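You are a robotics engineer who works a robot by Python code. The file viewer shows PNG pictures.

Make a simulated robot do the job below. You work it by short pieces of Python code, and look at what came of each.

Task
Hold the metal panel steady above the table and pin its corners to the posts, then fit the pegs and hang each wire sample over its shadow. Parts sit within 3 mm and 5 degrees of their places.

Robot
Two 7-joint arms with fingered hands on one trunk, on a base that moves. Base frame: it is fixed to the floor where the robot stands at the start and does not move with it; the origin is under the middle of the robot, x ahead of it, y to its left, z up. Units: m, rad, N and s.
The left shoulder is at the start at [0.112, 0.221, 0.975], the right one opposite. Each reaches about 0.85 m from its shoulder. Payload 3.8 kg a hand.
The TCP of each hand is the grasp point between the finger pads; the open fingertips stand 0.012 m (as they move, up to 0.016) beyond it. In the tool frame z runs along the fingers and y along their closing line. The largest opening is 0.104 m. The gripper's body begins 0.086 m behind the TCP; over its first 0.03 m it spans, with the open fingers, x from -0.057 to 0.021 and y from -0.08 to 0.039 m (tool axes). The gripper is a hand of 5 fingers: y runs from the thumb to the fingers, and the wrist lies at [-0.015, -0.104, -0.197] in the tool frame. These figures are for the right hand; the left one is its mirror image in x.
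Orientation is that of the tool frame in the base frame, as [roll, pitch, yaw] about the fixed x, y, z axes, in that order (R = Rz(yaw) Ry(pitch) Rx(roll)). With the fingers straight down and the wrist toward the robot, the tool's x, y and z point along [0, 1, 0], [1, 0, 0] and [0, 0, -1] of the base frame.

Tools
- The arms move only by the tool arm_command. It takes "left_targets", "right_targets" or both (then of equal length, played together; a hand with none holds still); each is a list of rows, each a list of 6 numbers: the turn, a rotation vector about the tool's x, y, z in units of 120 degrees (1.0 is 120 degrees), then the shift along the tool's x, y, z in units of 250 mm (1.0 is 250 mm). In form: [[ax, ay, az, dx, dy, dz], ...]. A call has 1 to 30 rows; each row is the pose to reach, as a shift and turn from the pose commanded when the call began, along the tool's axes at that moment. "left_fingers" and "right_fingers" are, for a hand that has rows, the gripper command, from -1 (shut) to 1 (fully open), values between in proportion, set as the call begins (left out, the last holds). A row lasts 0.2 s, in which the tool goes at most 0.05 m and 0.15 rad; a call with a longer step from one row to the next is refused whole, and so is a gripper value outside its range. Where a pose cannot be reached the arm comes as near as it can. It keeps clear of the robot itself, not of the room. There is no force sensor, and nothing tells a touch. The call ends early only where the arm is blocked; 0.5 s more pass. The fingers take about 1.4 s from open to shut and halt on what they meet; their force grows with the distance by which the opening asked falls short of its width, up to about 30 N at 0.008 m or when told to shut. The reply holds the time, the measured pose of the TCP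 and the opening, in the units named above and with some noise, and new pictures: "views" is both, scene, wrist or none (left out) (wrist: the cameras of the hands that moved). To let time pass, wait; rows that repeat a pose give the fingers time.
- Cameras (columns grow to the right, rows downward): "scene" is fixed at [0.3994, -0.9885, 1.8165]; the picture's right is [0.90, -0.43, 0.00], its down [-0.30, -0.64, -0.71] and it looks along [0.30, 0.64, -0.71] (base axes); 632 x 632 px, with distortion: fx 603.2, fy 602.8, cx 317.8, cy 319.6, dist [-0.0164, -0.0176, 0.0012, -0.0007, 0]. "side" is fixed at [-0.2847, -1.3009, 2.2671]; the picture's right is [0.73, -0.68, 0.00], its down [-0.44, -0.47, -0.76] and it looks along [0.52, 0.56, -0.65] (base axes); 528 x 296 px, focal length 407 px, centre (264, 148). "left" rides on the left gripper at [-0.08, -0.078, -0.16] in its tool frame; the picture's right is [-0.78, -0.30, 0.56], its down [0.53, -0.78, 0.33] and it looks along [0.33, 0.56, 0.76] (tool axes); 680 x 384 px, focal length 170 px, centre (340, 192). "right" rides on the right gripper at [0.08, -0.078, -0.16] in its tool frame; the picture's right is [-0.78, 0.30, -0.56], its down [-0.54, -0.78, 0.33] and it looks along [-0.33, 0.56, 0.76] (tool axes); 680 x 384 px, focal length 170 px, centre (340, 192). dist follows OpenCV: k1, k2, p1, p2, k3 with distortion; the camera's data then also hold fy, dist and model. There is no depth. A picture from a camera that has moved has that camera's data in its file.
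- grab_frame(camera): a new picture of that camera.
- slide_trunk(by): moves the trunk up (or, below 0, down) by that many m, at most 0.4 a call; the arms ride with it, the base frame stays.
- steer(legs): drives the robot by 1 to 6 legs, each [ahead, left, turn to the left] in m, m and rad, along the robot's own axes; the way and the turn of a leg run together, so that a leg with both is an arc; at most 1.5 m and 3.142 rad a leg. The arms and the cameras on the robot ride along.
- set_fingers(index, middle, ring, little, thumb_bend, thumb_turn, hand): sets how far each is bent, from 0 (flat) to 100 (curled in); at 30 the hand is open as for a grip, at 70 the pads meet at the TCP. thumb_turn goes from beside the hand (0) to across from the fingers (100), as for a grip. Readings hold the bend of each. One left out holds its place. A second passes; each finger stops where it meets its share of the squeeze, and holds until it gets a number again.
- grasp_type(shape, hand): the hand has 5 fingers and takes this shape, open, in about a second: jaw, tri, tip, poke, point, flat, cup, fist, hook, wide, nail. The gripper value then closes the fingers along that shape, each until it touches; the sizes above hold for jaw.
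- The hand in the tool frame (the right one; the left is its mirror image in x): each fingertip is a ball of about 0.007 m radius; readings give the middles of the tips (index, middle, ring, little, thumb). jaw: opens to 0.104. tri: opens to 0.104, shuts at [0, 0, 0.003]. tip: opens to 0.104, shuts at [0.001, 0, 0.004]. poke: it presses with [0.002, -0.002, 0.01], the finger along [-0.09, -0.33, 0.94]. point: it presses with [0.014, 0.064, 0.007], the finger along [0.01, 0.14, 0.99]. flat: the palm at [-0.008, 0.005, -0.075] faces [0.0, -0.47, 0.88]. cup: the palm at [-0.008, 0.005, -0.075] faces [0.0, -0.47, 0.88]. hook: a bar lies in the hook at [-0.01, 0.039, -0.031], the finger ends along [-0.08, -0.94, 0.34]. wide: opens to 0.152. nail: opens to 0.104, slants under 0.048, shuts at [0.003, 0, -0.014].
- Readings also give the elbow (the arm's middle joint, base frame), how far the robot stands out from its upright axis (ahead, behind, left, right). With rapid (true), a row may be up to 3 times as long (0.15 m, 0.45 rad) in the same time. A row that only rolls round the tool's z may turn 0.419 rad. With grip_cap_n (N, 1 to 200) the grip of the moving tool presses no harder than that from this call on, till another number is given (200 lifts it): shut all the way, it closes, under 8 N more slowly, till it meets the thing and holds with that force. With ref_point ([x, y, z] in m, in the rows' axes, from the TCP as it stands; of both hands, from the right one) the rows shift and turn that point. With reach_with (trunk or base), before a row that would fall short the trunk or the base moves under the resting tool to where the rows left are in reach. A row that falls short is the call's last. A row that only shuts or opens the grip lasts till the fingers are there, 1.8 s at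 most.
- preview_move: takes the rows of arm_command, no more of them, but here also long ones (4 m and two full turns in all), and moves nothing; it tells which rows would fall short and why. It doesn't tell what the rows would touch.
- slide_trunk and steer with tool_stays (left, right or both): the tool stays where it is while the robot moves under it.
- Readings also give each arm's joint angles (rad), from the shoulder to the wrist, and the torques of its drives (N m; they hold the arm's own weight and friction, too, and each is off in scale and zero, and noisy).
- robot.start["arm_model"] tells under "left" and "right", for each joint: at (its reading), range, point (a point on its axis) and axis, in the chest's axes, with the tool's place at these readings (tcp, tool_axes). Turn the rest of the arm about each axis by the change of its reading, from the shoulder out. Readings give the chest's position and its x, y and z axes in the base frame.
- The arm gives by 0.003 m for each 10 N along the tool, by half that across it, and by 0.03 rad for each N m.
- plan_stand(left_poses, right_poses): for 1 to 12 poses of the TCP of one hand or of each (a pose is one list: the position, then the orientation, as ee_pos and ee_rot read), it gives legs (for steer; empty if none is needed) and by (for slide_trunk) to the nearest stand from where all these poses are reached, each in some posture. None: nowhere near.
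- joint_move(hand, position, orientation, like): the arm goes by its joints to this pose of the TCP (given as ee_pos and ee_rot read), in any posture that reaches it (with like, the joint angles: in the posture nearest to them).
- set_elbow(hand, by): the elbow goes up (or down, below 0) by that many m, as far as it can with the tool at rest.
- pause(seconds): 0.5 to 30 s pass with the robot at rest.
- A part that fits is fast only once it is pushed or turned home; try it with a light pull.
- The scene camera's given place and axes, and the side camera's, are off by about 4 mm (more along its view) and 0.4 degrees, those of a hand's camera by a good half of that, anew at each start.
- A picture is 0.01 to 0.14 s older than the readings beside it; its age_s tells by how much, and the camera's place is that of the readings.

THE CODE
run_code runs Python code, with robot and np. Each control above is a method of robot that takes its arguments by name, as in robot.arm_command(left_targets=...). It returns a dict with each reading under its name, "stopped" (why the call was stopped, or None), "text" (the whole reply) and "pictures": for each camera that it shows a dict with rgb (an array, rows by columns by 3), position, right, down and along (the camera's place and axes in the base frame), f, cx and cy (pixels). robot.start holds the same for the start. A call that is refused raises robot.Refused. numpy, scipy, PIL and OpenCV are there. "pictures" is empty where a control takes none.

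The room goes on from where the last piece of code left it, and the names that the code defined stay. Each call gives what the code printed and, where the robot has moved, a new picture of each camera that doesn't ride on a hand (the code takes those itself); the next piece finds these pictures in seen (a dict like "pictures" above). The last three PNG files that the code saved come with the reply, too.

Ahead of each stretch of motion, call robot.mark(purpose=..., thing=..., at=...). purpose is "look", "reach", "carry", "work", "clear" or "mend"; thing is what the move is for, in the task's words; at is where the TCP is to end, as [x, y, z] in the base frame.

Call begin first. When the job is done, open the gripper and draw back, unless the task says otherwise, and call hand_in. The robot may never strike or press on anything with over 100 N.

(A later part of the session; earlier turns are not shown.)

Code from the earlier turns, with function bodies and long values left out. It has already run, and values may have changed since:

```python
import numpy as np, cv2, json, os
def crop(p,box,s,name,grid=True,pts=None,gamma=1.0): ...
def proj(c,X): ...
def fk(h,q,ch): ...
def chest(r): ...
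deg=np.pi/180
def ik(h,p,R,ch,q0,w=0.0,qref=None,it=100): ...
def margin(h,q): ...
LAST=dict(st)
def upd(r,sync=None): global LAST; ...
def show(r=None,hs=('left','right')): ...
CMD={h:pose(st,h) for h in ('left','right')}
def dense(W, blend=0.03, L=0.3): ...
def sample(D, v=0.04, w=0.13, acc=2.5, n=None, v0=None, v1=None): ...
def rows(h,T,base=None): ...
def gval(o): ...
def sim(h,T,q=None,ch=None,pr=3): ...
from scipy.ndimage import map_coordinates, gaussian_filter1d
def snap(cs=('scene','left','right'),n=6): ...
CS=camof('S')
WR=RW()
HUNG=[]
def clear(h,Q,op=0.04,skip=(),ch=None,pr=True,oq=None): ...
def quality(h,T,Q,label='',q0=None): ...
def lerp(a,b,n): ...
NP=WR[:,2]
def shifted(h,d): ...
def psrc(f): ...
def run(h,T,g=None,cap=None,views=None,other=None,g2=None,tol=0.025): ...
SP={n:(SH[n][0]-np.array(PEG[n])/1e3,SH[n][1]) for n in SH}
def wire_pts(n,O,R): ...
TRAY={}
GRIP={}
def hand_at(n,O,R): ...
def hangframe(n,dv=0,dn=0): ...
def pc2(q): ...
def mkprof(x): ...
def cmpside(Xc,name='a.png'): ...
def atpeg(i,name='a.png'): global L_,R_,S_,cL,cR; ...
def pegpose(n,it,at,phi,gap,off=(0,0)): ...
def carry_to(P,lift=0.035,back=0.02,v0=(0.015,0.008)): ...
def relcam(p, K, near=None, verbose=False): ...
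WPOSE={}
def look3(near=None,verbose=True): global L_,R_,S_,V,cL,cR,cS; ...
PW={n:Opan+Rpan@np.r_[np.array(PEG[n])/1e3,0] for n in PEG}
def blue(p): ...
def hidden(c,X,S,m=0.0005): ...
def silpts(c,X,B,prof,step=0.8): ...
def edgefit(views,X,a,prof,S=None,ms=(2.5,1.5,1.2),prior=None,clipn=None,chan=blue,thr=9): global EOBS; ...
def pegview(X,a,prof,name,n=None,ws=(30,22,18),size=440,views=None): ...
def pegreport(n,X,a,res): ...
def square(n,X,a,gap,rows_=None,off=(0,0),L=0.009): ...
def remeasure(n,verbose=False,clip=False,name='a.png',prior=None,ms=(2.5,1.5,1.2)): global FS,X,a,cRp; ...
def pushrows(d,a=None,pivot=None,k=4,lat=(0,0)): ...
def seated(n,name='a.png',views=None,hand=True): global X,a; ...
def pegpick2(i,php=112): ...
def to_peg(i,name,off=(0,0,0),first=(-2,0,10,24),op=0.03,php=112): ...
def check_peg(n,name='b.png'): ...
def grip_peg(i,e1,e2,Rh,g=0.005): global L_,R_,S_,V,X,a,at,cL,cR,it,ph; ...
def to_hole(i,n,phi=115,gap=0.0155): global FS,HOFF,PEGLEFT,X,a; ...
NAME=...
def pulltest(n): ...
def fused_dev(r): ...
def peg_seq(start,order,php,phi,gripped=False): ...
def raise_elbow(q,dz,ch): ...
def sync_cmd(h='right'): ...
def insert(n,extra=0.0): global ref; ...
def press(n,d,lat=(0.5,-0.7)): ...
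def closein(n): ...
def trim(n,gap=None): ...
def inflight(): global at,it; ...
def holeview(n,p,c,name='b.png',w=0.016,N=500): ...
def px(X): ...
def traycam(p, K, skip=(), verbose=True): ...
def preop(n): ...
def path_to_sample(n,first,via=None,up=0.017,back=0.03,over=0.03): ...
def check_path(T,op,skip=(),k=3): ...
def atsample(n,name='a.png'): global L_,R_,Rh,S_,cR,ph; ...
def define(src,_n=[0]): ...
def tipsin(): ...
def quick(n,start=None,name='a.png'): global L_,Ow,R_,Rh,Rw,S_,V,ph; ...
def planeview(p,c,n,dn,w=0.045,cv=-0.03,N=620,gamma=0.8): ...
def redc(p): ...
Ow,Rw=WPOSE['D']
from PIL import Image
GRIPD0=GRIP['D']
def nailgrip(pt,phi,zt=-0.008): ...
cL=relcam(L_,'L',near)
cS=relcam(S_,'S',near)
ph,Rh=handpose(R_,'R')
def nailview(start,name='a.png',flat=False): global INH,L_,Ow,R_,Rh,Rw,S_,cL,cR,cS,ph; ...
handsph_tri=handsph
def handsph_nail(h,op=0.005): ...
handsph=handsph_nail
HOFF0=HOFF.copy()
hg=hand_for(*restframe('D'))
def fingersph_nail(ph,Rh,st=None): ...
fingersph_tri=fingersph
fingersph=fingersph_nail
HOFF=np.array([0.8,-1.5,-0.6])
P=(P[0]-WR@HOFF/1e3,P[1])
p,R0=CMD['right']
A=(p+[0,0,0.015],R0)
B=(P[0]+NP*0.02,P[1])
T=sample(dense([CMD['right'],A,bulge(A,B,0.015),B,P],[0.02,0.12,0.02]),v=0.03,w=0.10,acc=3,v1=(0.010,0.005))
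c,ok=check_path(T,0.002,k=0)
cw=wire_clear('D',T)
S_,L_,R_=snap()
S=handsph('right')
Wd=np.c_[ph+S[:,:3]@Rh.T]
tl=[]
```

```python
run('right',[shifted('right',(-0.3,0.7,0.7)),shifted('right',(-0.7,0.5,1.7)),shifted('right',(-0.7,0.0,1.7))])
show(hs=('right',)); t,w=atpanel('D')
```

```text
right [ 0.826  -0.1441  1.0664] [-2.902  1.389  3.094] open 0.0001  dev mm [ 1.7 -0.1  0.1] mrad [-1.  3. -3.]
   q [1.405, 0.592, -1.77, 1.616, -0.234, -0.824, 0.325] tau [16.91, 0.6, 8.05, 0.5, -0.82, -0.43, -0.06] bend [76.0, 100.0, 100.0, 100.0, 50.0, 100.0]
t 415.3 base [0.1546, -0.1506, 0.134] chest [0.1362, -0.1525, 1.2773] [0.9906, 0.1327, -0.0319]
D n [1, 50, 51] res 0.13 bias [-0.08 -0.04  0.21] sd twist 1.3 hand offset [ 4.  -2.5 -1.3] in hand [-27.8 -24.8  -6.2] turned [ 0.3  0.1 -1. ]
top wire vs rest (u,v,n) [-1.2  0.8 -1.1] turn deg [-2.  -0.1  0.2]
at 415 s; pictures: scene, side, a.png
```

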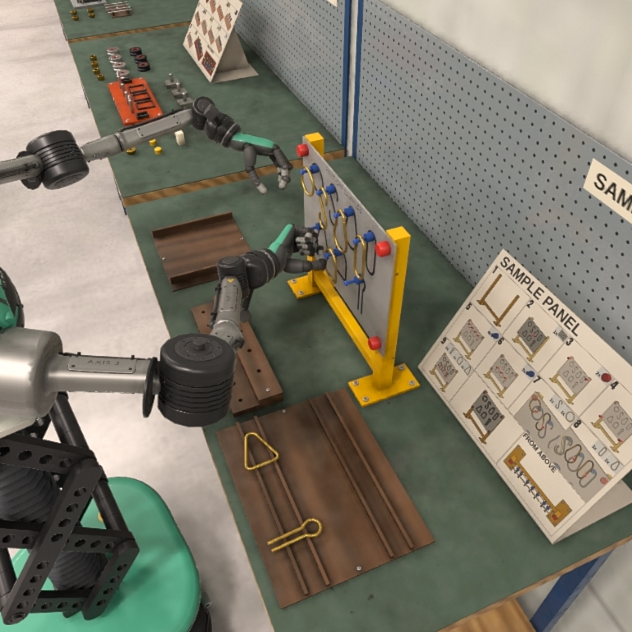

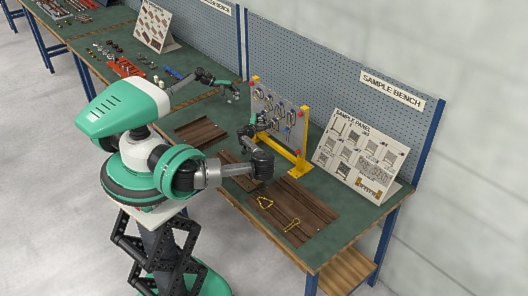

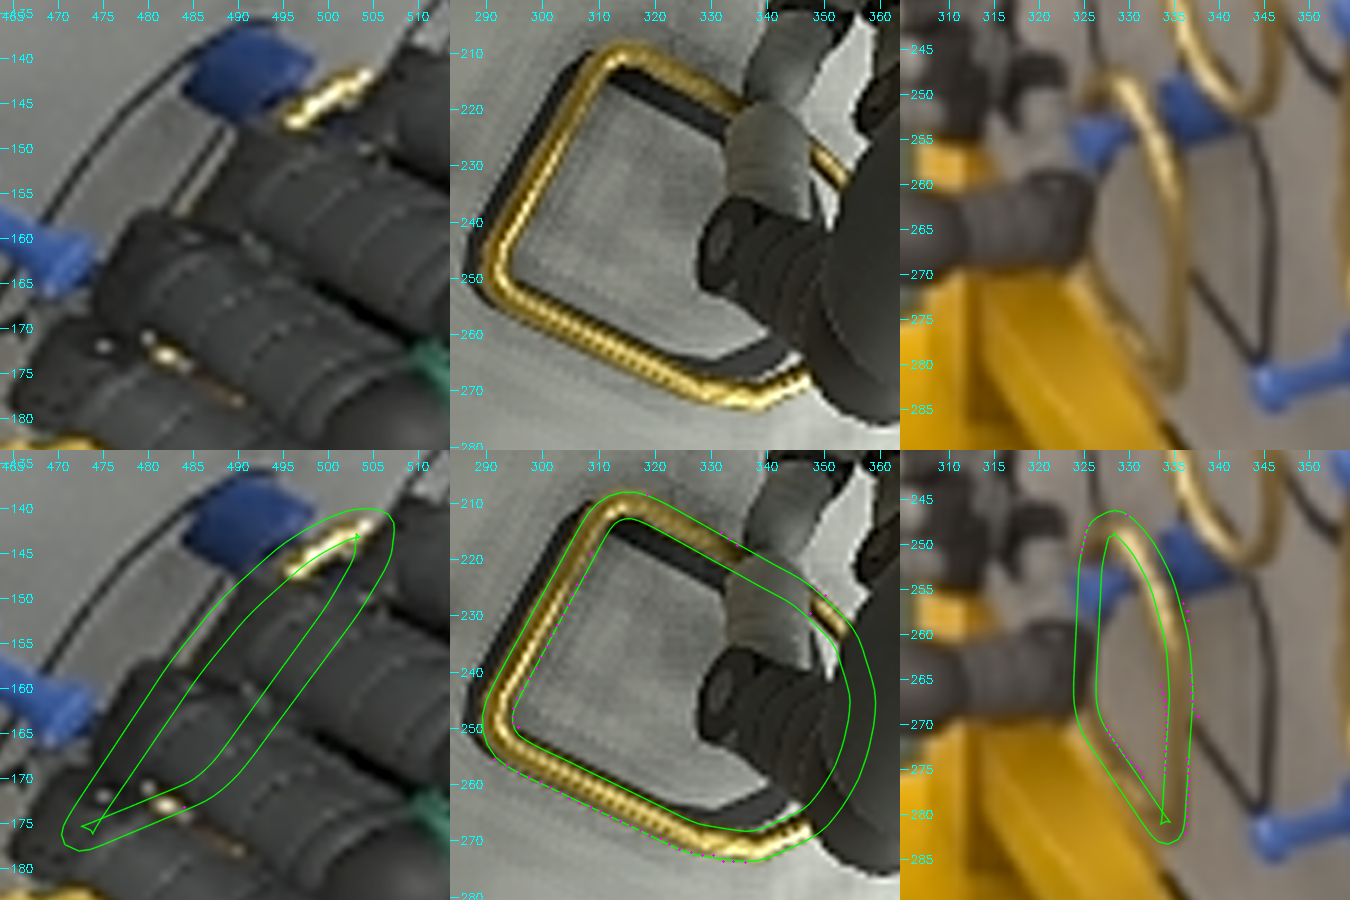

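```python
run('right',[shifted('right',(0.2,-0.9,0.6))])
show(hs=('right',)); t,w=atpanel('D')
```

```text
right [ 0.8237 -0.1447  1.0651] [-2.902  1.389  3.094] open 0.0001  dev mm [ 0.  -0.5 -0.3] mrad [-1.  3. -3.]
   q [1.401, 0.593, -1.77, 1.618, -0.239, -0.826, 0.326] tau [16.29, 0.92, 8.05, 0.55, -0.94, -0.44, 0.01] bend [76.0, 100.0, 100.0, 100.0, 50.0, 100.0]
t 415.7 base [0.1546, -0.1506, 0.134] chest [0.1362, -0.1525, 1.2773] [0.9906, 0.1327, -0.032]
D n [0, 53, 52] res 0.11 bias [-0.08 -0.05  0.22] sd twist 1.3 hand offset [ 4.1 -3.1 -0.7] in hand [-27.8 -25.   -5.4] turned [0.2 0.9 0.9]
top wire vs rest (u,v,n) [-0.5 -0.8 -0.8] turn deg [-2.7 -0.5 -0.9]
at 416 s; pictures: scene, side, a.png
```

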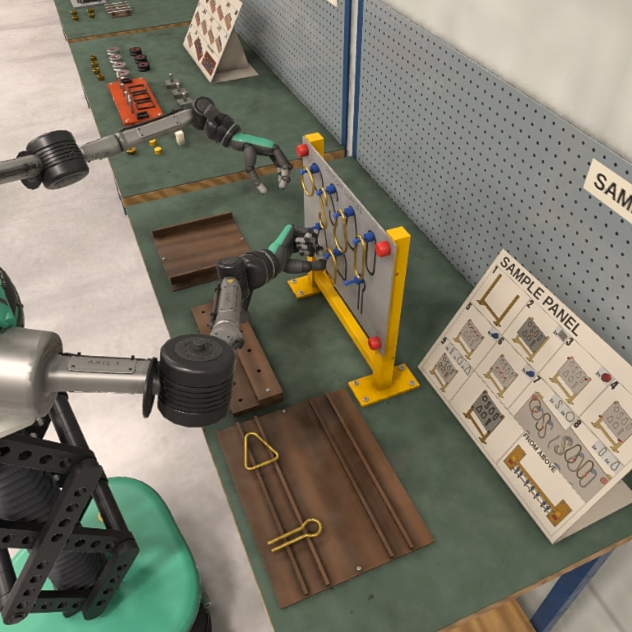

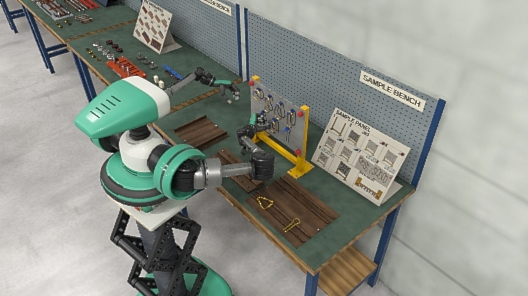

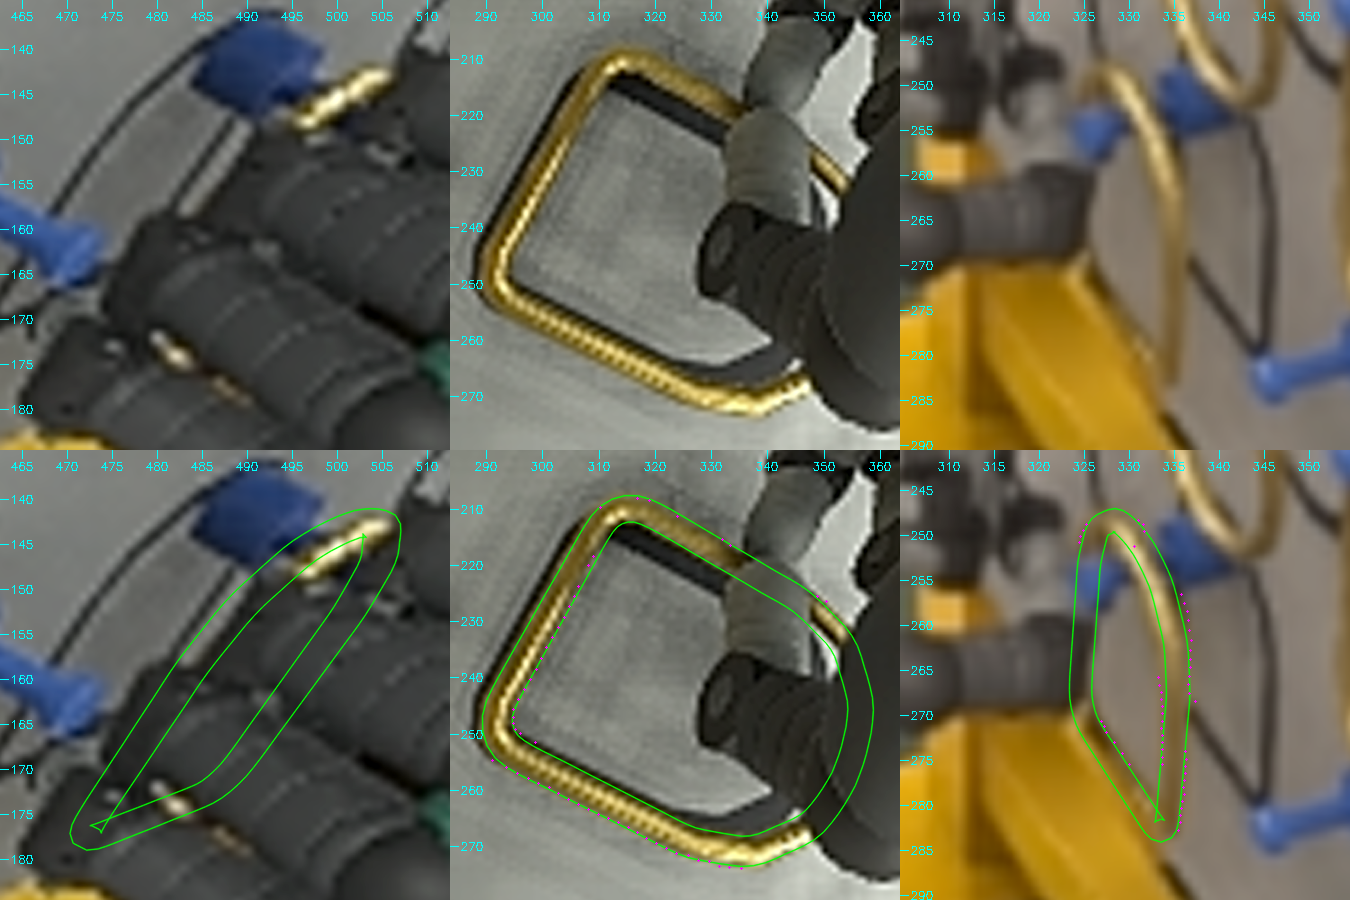

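```python
robot.mark(purpose='clear',thing='wire sample: '+NAME['D'],at=[float(x) for x in CMD['right'][0]+NP*0.05])
run('right',[CMD['right']],g=gval(0.016)); show(hs=('right',)); print(np.round(np.array(LAST['right_fingertips'])[[0,4]]*1e3,1).tolist())
t,w=atpanel('D',grip=False,start=(Ow,Rw))
tips=np.array(LAST['right_fingertips'])[[0,4]]; print('tips in ring frame',np.round((ph+tips@Rh.T-Ow)@Rw*1e3,1).tolist())
d=(wire_pts('D',Ow,Rw)-wire_pts('D',*hangframe('D')))@WR*1e3; print('vs shadow',np.round(d.mean(0),1))
```

```text
right [ 0.8237 -0.1448  1.0652] [-2.902  1.389  3.092] open 0.0153  dev mm [ 0.  -0.6 -0.2] mrad [-1.  3. -5.]
   q [1.401, 0.593, -1.77, 1.618, -0.239, -0.826, 0.326] tau [16.27, 0.39, 7.9, 0.41, -0.81, -0.36, -0.01] bend [73.0, 93.0, 95.0, 97.0, 50.0, 100.0]
t 417.2 base [0.1546, -0.1506, 0.134] chest [0.1361, -0.1525, 1.2773] [0.9906, 0.1327, -0.0319]
[[2.8, 15.1, -13.2], [3.0, -16.0, -15.3]]
D n [0, 59, 41] res 0.12 bias [-0.08 -0.04  0.22] sd twist 1.5 top wire vs rest (u,v,n) [ 0.4 -3.2  1.3] turn deg [-0.8 -2.3 -1.7]
tips in ring frame [[-40.6, -29.4, 2.6], [-10.7, -27.1, 11.0]]
vs shadow [-0.1 -2.1  1.7]
at 417 s; pictures: scene, side, a.png
```

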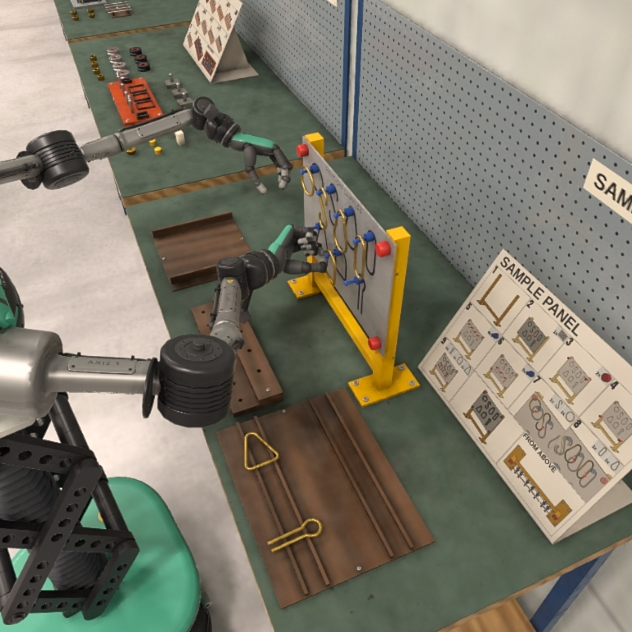

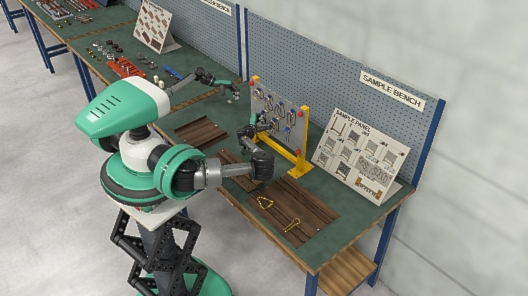

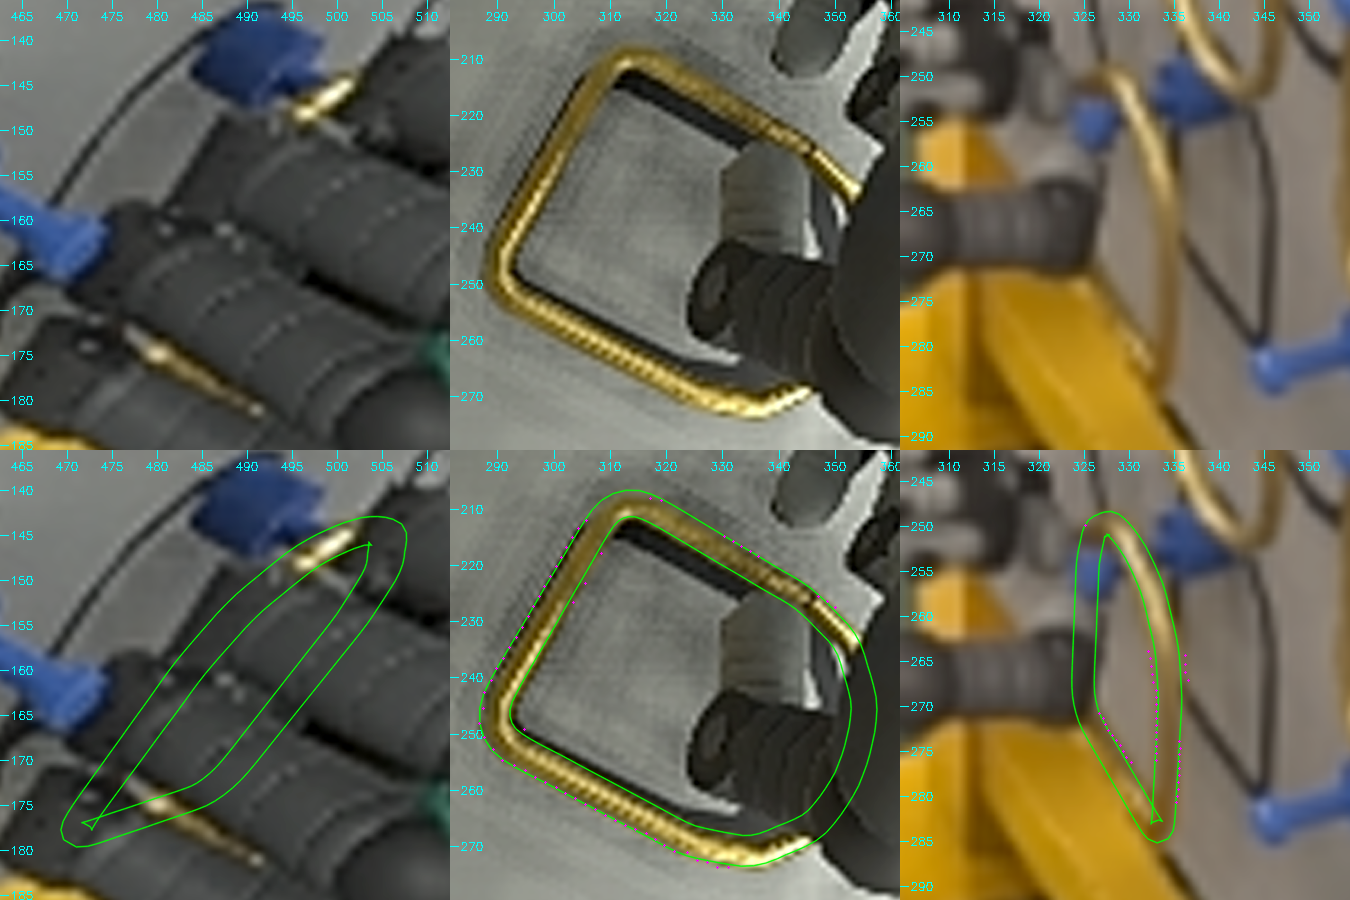

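```python
p,R0=CMD['right']
run('right',[(p+NP*d/1e3,R0) for d in (3,13,33,55,66)]); show(hs=('right',))
WPOSE['D']=(Ow,Rw); HUNG.append('D')
S_,L_,R_=snap()
check_hung('D','b.png',False); check_hung('D','a.png',True)
check_hung('S',None,False)
```

```text
right [ 0.7578 -0.1413  1.0651] [-2.9    1.391  3.096] open 0.0154  dev mm [ 0.1  0.2 -0.3] mrad [-1.  1. -3.]
   q [1.395, 0.665, -1.798, 1.876, -0.253, -1.014, 0.304] tau [14.18, 1.07, 7.76, 1.14, -1.02, -0.29, -0.02] bend [73.0, 93.0, 95.0, 96.0, 50.0, 100.0]
t 418.7 base [0.1546, -0.1506, 0.134] chest [0.1352, -0.1515, 1.2769] [0.9906, 0.1327, -0.0329]
D n [102, 85] res 0.16 bias [-0.1   0.18] sd twist 0.3 top wire vs rest (u,v,n) [ 2.  -0.4  1.6] turn deg [-0.1 -2.2 -3.4]
   vs shadow: mean [0.5 0.8 1.7] max 3.2
D n [108, 83, 79] res 0.17 bias [-0.09  0.18 -0.01] sd twist 0.3 top wire vs rest (u,v,n) [ 0.6 -1.   1.9] turn deg [ 0.2 -2.1 -1.8]
   vs shadow: mean [0.  0.1 1.7] max 2.8
S n [114, 89] res 0.17 bias [-0.1   0.19] sd twist 0.5 top wire vs rest (u,v,n) [ 1.8 -1.   1.1] turn deg [ 0.2 -2.1 -0.9]
   vs shadow: mean [ 1.6 -1.   0.9] max 2.8
at 419 s; pictures: scene, side, b.png, a.png
```

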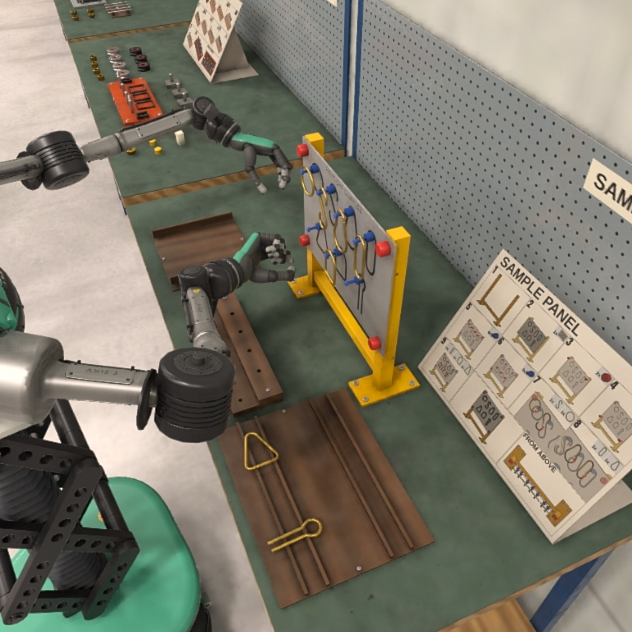

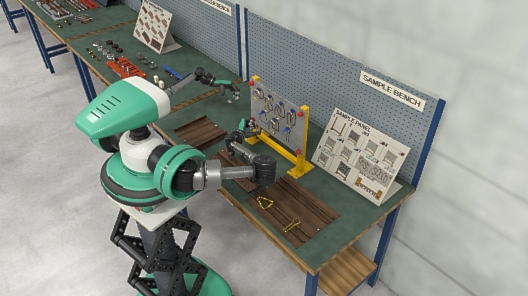

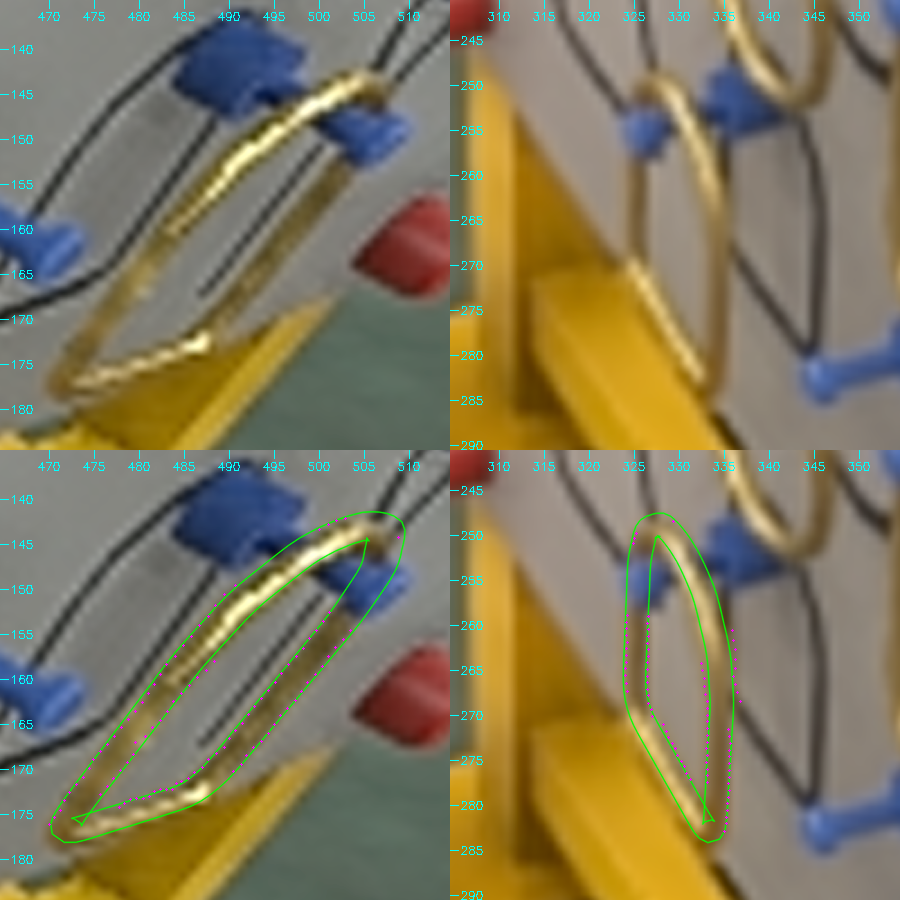

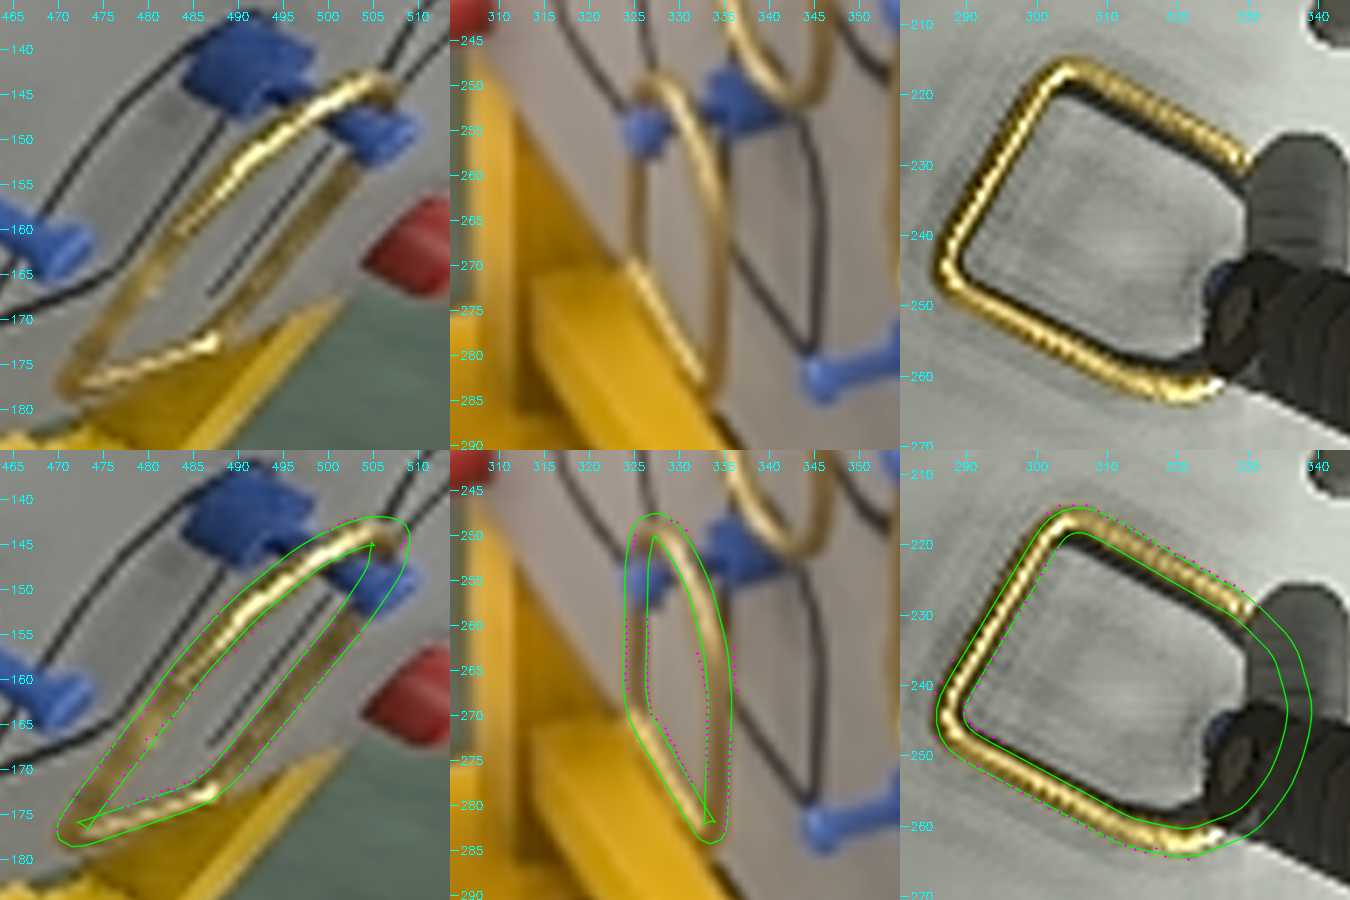

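```python
handsph=handsph_tri; fingersph=fingersph_tri; HOFF=HOFF0.copy(); GRIP['D']=GRIPD0
n='cotter'; print(GRIP[n],TRAY[n]); P=SP[n][0]; print(P.min(0),P.max(0)); print(np.round(P[::3]*1e3,1).tolist())
pk=hand_at(n,*TRAY[n]); st=CMD['right']; B=(pk[0]+[0,0,0.047],pk[1]); Pre=(pk[0]+[0,0,0.017],pk[1])
T=retime(sample(dense([st,bulge(st,B,0.01),B,Pre],[0.12,0.025]),v=0.045,w=0.14,v1=(0.012,0.005))); c,ok=check_path(T,preop(n),k=0)
Q=sim('right',T+lerp(T[-1],pk,2),pr=0)
T2=hang_path(pk,hand_at(n,*restframe(n,7,25)),out=0.005); T2+=lerp(T2[-1],hand_at(n,*restframe(n)),2); Q2=sim('right',T2,q=Q[-1],pr=0); quality('right',T2,Q2,'hang',q0=Q[-1]); clear('right',Q2,GRIP[n][2],('Pcotter',))
```

```text
(array([ 0.    , -0.0395,  0.003 ]), array([[-1.,  0.,  0.],
       [ 0.,  1.,  0.],
       [ 0.,  0., -1.]]), np.float64(0.0890893859847914), array([[-0.0093,  0.0121],
       [ 0.0093,  0.0119],
       [-0.    , -0.0911]])) (array([ 0.6002, -0.5611,  0.8762]), array([[ 0.0105,  0.9999,  0.    ],
       [-0.9999,  0.0105, -0.    ],
       [-0.    , -0.    ,  1.    ]]))
[-0.0137 -0.0845] [0.0137 0.0047]
[[6.9, -84.5], [7.0, -78.5], [7.0, -72.5], [7.0, -66.5], [7.0, -60.5], [7.0, -54.5], [7.0, -48.4], [7.0, -42.4], [7.0, -36.4], [7.0, -30.4], [7.5, -24.6], [10.5, -19.4], [13.0, -13.9], [13.7, -8.1], [11.9, -2.6], [8.0, 1.7], [2.9, 4.2], [-2.9, 4.4], [-8.1, 1.8], [-11.8, -2.6], [-13.6, -8.1], [-13.0, -13.9], [-10.4, -19.3], [-7.3, -24.5], [-6.9, -30.4], [-6.9, -36.4], [-6.9, -42.4], [-6.9, -48.4], [-6.9, -54.5], [-6.8, -60.5], [-6.8, -66.5], [-6.9, -72.5], [-6.9, -78.5], [-6.9, -84.5]]
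 n 18 end [ 1.1   1.81 -1.72  2.04  0.72 -0.41  0.94] margin 0.18 maxdq 0.20 travel 5.6 min|j6| 0.41 err 0.0000 elbow [ 0.21 -0.66  1.29]
clear mm: table 24@17, Ptri 28@0, HD 46@1, PD 49@2, panel 56@0, HS 63@0
every row is in reach
right fingertips at the last pose, as now bent (base frame): [[0.573, -0.558, 0.91], [0.555, -0.569, 0.944], [0.552, -0.586, 0.952], [0.551, -0.598, 0.959], [0.542, -0.558, 0.912
hang n 20 end [ 1.24  0.53 -2.07  1.28 -0.95 -1.68  2.43] margin 0.23 maxdq 0.37 travel 9.2 min|j6| 0.39 err 0.0000 elbow [ 0.46 -0.46  1.17]
clear mm: table 9@0, panel 12@19, Hoval 13@19, rack 15@19, Hpear 18@19, rack2 32@19
at 419 s; pictures: scene, side
```

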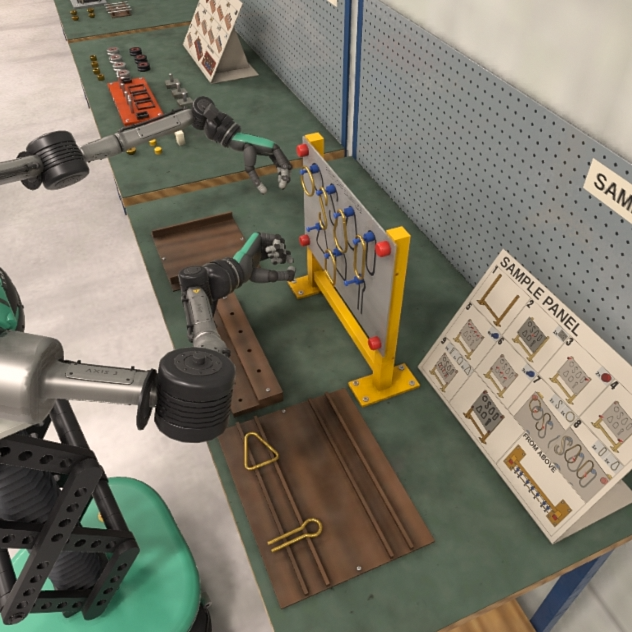

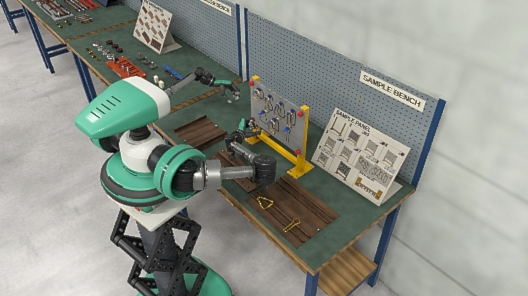

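```python
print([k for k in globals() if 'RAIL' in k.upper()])
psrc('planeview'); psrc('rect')
xs=np.arange(0.48,0.64,0.0002); ys=np.arange(-0.34,-0.64,-0.0003)
Y,X=np.meshgrid(np.arange(-0.36,-0.62,-0.0002),np.arange(0.64,0.48,-0.0002)); U=proj(CS,np.c_[X.ravel(),Y.ravel(),np.full(X.size,0.8737)])
im=np.stack([map_coordinates(S_['rgb'][...,k].astype(float),[U[:,1],U[:,0]],order=3).reshape(X.shape) for k in range(3)],-1); im=(np.clip(im/160,0,1)**0.8*255).astype(np.uint8).copy()
for x in np.arange(0.49,0.64,0.01): r=int((0.64-x)/0.0002); cv2.line(im,(0,r),(25,r),(0,255,255),1); cv2.putText(im,'%.2f'%x,(28,r+4),0,0.45,(0,255,255))
for y in np.arange(-0.38,-0.62,-0.02): r=int((-0.36-y)/0.0002); cv2.line(im,(r,0),(r,15),(0,255,255),1); cv2.putText(im,'%.2f'%y,(r-20,30),0,0.45,(0,255,255))
Image.fromarray(im).save('a.png')
```

```text
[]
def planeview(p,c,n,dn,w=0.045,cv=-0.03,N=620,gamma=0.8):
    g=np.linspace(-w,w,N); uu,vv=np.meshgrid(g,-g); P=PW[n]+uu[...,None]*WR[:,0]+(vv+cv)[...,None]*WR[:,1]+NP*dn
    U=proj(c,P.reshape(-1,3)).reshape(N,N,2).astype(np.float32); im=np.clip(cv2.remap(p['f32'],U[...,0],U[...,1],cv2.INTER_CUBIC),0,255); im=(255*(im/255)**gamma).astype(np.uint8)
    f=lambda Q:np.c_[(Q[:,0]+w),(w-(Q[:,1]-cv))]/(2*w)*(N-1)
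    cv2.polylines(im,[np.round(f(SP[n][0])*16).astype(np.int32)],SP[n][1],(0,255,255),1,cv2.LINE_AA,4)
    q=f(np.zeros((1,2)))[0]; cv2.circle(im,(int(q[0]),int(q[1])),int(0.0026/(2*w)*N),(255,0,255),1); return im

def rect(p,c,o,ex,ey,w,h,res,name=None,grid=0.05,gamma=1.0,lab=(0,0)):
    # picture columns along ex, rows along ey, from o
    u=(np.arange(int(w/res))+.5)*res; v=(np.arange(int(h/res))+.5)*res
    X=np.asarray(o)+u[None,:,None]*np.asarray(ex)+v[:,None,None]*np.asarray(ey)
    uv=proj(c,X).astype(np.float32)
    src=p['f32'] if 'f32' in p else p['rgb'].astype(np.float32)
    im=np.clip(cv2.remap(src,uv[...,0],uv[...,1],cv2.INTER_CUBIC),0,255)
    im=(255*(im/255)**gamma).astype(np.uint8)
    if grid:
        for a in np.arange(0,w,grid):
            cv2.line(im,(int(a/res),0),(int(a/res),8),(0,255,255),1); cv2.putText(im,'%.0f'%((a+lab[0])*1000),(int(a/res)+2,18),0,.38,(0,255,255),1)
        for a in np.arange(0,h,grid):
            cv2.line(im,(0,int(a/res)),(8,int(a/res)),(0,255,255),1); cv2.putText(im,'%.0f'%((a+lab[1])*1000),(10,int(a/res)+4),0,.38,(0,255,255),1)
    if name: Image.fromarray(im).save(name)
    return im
at 419 s; pictures: a.png
```

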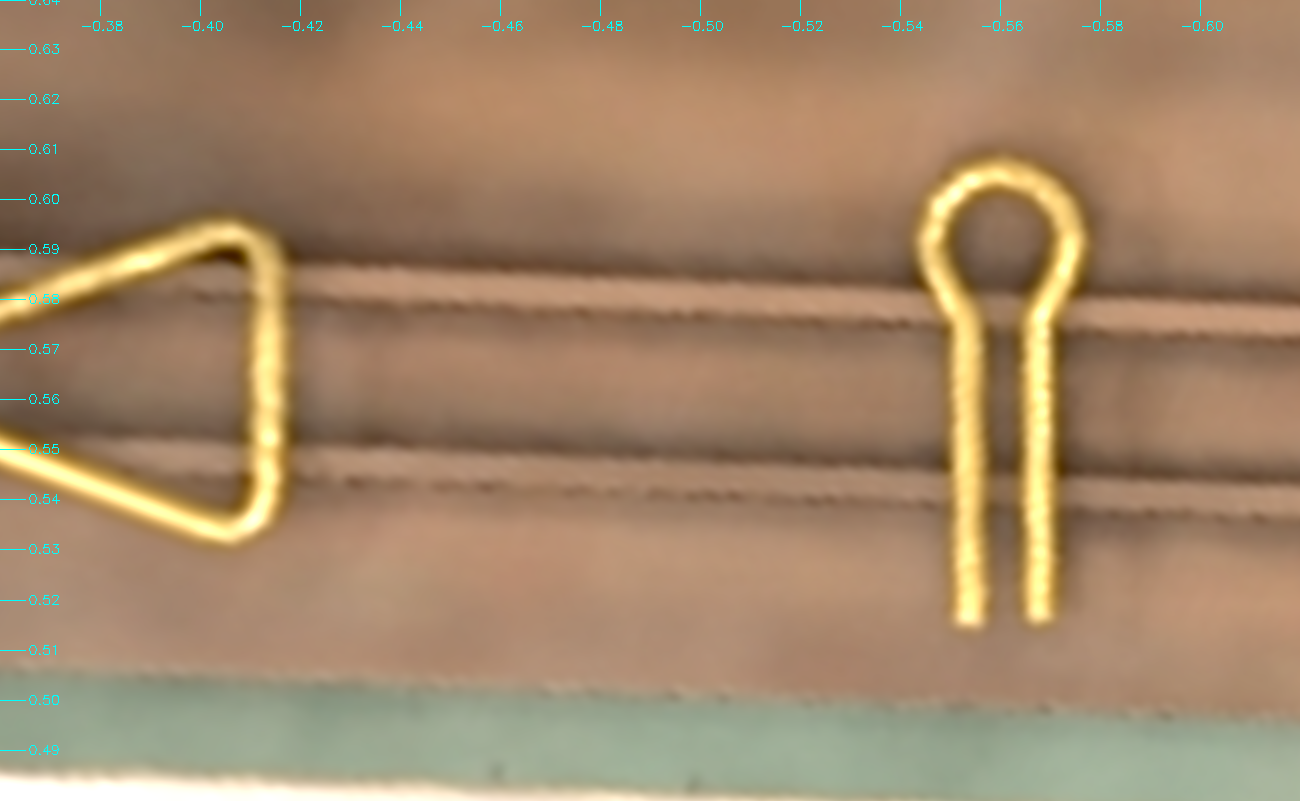

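```python
GRIPC0=GRIP['cotter']
P=SP[n][0]; seg=np.linalg.norm(np.diff(P,axis=0),axis=1); comc=((P[1:]+P[:-1])/2*seg[:,None]).sum(0)/seg.sum(); print('com',comc)
def pinch(pt,phi,op,depth=0.003,x0=0.001):
    y=np.array([np.cos(phi*deg),np.sin(phi*deg),0]); z=np.array([0,0,-1.]); x=np.cross(y,z); Rg=np.c_[x,y,z]
    return (np.r_[pt,0]-Rg@np.array([x0,0,depth]),Rg,op)
for phi in (180,0):
    GRIP[n]=pinch([0,-0.038],phi,0.019)
    pk=hand_at(n,*TRAY[n]); st=CMD['right']; B=(pk[0]+[0,0,0.047],pk[1]); Pre=(pk[0]+[0,0,0.017],pk[1])
    T=sample(dense([st,bulge(st,B,0.01),B,Pre],[0.12,0.025]),v=0.045,w=0.14,v1=(0.012,0.005))
    Q=sim('right',T+lerp(T[-1],pk,2),pr=0); quality('right',T,Q,'pick'); clear('right',Q,0.035)
    if phi==180: print(robot.preview_move(right_targets=rows('right',T))['text'][:300])
    T2=hang_path(pk,hand_at(n,*restframe(n,7,25)),out=0.005); T2+=lerp(T2[-1],hand_at(n,*restframe(n)),2); Q2=sim('right',T2,q=Q[-1],pr=0); quality('right',T2,Q2,'hang',q0=Q[-1]); clear('right',Q2,0.035)
```

```text
com [ 0.     -0.0363]
pick n 15 end [ 1.68  1.42 -2.29  1.35  2.49 -1.09 -1.97] margin 0.28 maxdq 0.54 travel 9.8 min|j6| 0.43 err 0.0000 elbow [ 0.31 -0.64  1.26]
clear mm: table 7@16, HD 43@0, PD 48@0, Ptri 53@0, panel 65@0, HS 65@0
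every row is in reach
right fingertips at the last pose, as now bent (base frame): [[0.558, -0.546, 0.91], [0.569, -0.565, 0.944], [0.586, -0.568, 0.952], [0.598, -0.569, 0.959], [0.558, -0.577, 0.912]]
hang n 20 end [ 0.5   0.83 -0.74  1.7  -0.96 -0.11  0.31] margin 0.28 maxdq 1.18 travel 12.6 min|j6| 0.07 err 0.0000 elbow [ 0.34 -0.55  1.1 ]
clear mm: table 9@0, Pcotter 10@19, panel 12@19, HD 24@19, Hpear 30@19, Hoval 35@19
pick n 26 end [-0.07  0.45  0.15  1.92 -0.2  -1.88  1.52] margin 0.00 maxdq 0.27 travel 7.5 min|j6| 1.03 err 0.0000 elbow [ 0.22 -0.49  1.01]
clear mm: table 7@27, HD 43@0, PD 45@1, Ptri 49@0, panel 63@0, HS 64@0
hang n 20 end [ 0.47  0.02 -0.51  1.33 -1.31 -1.32  3.  ] margin 0.00 maxdq 0.16 travel 6.3 min|j6| 1.32 err 0.0000 elbow [ 0.35 -0.34  1.02]
clear mm: table 9@0, panel 12@19, Pcotter 22@17, HD 27@19, belly 28@14, postR 39@19
at 419 s; pictures: scene, side
```

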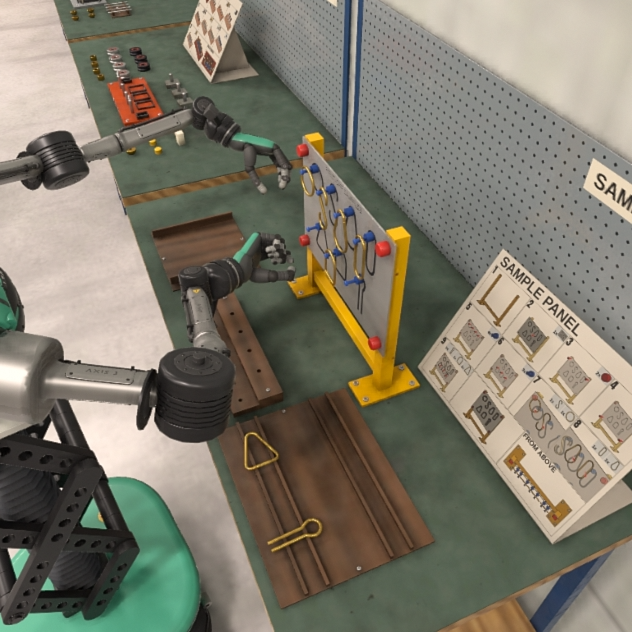

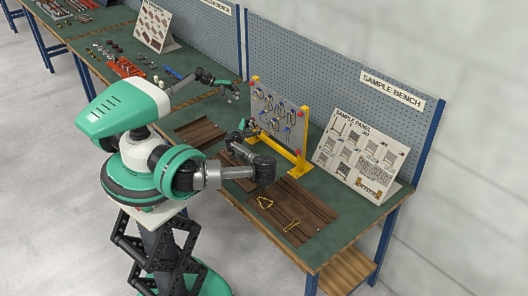

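```python
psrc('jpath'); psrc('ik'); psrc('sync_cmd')
print({k:round(float(v[2]),3) for k,v in GRIP.items()})
GRIP[n]=pinch([0,-0.0365],180,0.019)
pk=hand_at(n,*TRAY[n]); B=(pk[0]+[0,0,0.05],pk[1]); ch=chest(LAST); q0=np.array(LAST['right_joint angles'])
for seed in ([1.4,1.0,-1.9,1.6,-0.6,1.0,1.1],[1.5,1.3,-2.1,1.5,-0.6,1.0,1.1],[1.1,1.2,-1.6,1.5,-0.6,1.0,1.1],[0.8,1.2,-1.2,1.5,-0.9,1.0,1.1]):
    qb,e=ik('right',*B,ch,np.array(seed),it=60); Q=[q0+(qb-q0)*t for t in np.linspace(0,1,25)]
    print(np.round(qb,2),'e %.4f m %.2f'%(e,margin('right',qb)),'travel %.1f'%np.abs(qb-q0).sum(),'elbow',np.round(fk('right',qb,ch)[2][3],2)); clear('right',Q,0.035)
    print('   path',[np.round(fk('right',q,ch)[0],2).tolist() for q in Q[::6]])
```

```text
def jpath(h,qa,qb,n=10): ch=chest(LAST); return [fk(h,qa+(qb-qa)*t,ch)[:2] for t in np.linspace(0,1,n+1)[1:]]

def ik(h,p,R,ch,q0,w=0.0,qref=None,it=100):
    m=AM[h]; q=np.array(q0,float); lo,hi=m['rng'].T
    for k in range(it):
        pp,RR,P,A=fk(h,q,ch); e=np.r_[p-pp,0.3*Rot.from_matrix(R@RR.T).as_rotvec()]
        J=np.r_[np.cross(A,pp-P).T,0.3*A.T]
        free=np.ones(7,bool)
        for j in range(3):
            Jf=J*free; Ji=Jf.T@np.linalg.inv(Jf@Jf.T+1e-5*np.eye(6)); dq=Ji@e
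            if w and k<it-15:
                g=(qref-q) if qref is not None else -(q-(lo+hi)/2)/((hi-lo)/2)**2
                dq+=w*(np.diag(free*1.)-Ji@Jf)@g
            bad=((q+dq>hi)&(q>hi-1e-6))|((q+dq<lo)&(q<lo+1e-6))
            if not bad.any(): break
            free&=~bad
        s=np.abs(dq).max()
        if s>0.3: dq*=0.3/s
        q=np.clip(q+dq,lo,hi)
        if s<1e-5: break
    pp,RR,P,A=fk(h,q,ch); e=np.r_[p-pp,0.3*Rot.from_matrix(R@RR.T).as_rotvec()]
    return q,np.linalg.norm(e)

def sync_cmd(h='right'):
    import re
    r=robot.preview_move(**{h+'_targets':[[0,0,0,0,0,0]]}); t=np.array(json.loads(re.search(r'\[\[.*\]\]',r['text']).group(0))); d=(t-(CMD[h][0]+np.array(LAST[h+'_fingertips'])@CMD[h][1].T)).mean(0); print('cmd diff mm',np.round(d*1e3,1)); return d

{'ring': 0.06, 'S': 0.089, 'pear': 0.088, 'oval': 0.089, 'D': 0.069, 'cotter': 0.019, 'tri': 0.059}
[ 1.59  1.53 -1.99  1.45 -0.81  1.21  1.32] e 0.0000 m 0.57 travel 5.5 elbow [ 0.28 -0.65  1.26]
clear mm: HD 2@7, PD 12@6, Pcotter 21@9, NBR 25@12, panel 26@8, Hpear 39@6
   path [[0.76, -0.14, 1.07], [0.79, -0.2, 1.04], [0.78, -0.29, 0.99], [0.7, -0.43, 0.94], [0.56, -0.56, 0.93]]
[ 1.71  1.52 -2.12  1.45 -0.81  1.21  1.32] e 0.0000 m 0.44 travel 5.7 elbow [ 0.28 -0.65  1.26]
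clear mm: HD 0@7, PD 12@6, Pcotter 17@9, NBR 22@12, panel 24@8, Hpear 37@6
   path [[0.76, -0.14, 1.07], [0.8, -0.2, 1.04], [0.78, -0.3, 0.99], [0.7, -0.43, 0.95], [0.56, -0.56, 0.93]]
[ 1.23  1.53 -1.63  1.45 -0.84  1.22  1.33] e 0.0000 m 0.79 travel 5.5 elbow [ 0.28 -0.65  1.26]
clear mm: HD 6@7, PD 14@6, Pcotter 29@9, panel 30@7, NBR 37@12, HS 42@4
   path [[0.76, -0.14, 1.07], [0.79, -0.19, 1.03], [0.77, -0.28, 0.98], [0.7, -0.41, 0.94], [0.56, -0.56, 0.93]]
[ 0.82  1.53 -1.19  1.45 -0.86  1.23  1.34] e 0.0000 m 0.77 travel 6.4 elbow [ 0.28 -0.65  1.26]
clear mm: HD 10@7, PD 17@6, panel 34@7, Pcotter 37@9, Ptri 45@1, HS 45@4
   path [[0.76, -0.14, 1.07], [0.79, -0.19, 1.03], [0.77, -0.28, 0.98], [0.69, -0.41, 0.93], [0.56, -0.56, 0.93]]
at 419 s; pictures: none, as the robot has not moved
```

```python
GRIP['cotter']=GRIPC0; n='cotter'
pk=hand_at(n,*TRAY[n]); st=CMD['right']; B=(pk[0]+[0,0,0.047],pk[1]); Pre=(pk[0]+[0,0,0.017],pk[1])
T=retime(sample(dense([st,bulge(st,B,0.01),B,Pre],[0.12,0.025]),v=0.045,w=0.14,v1=(0.012,0.005))); c,ok=check_path(T,preop(n),k=0); assert ok and c>0.015
robot.mark(purpose='reach',thing='wire sample: '+NAME[n],at=[float(x) for x in pk[0]])
upd(robot.grasp_type(shape='tri',hand='right'))
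run('right',T,g=gval(preop(n))); show(hs=('right',))
err,dR=atsample(n)
```

```text
n 18 end [ 1.1   1.81 -1.72  2.04  0.72 -0.41  0.94] margin 0.18 maxdq 0.20 travel 5.6 min|j6| 0.41 err 0.0000 elbow [ 0.21 -0.66  1.29]
clear mm: table 24@17, Ptri 28@0, HD 46@1, PD 49@2, panel 56@0, HS 63@0
every row is in reach
right fingertips at the last pose, as now bent (base frame): [[0.573, -0.558, 0.91], [0.555, -0.569, 0.944], [0.552, -0.586, 0.952], [0.551, -0.598, 0.959], [0.542, -0.558, 0.912
right [ 0.5582 -0.5622  0.8975] [-3.139  0.004  1.575] open 0.0966  dev mm [-2.4 -0.6  1.3] mrad [-4.  3. -6.]
   q [1.025, 1.815, -1.662, 2.047, 0.707, -0.412, 0.963] tau [4.9, 6.3, 6.13, -0.06, -0.32, 0.44, -0.01] bend [31.0, 30.0, 95.0, 96.0, 34.0, 97.0]
t 423.7 base [0.1546, -0.1506, 0.134] chest [0.135, -0.1518, 1.2764] [0.9906, 0.1326, -0.0329]
traycam R [96, 109] [ 0.4  0.4 -1.5 -1.5 -0.3  0.4] res 0.10
cotter n [96] res px 0.10 vs tray [0.  0.2 0.1] yaw 0.2
to go (cam) [  3.    1.6 -17.9] (fused) [  2.    1.  -18.2] turn [ 5. -6. 10.]
tips [[7.4, 58.2, 2.6], [-9.3, 59.0, 4.3], [-0.3, -60.2, 0.6]]
at 429 s; pictures: scene, side, a.png
```

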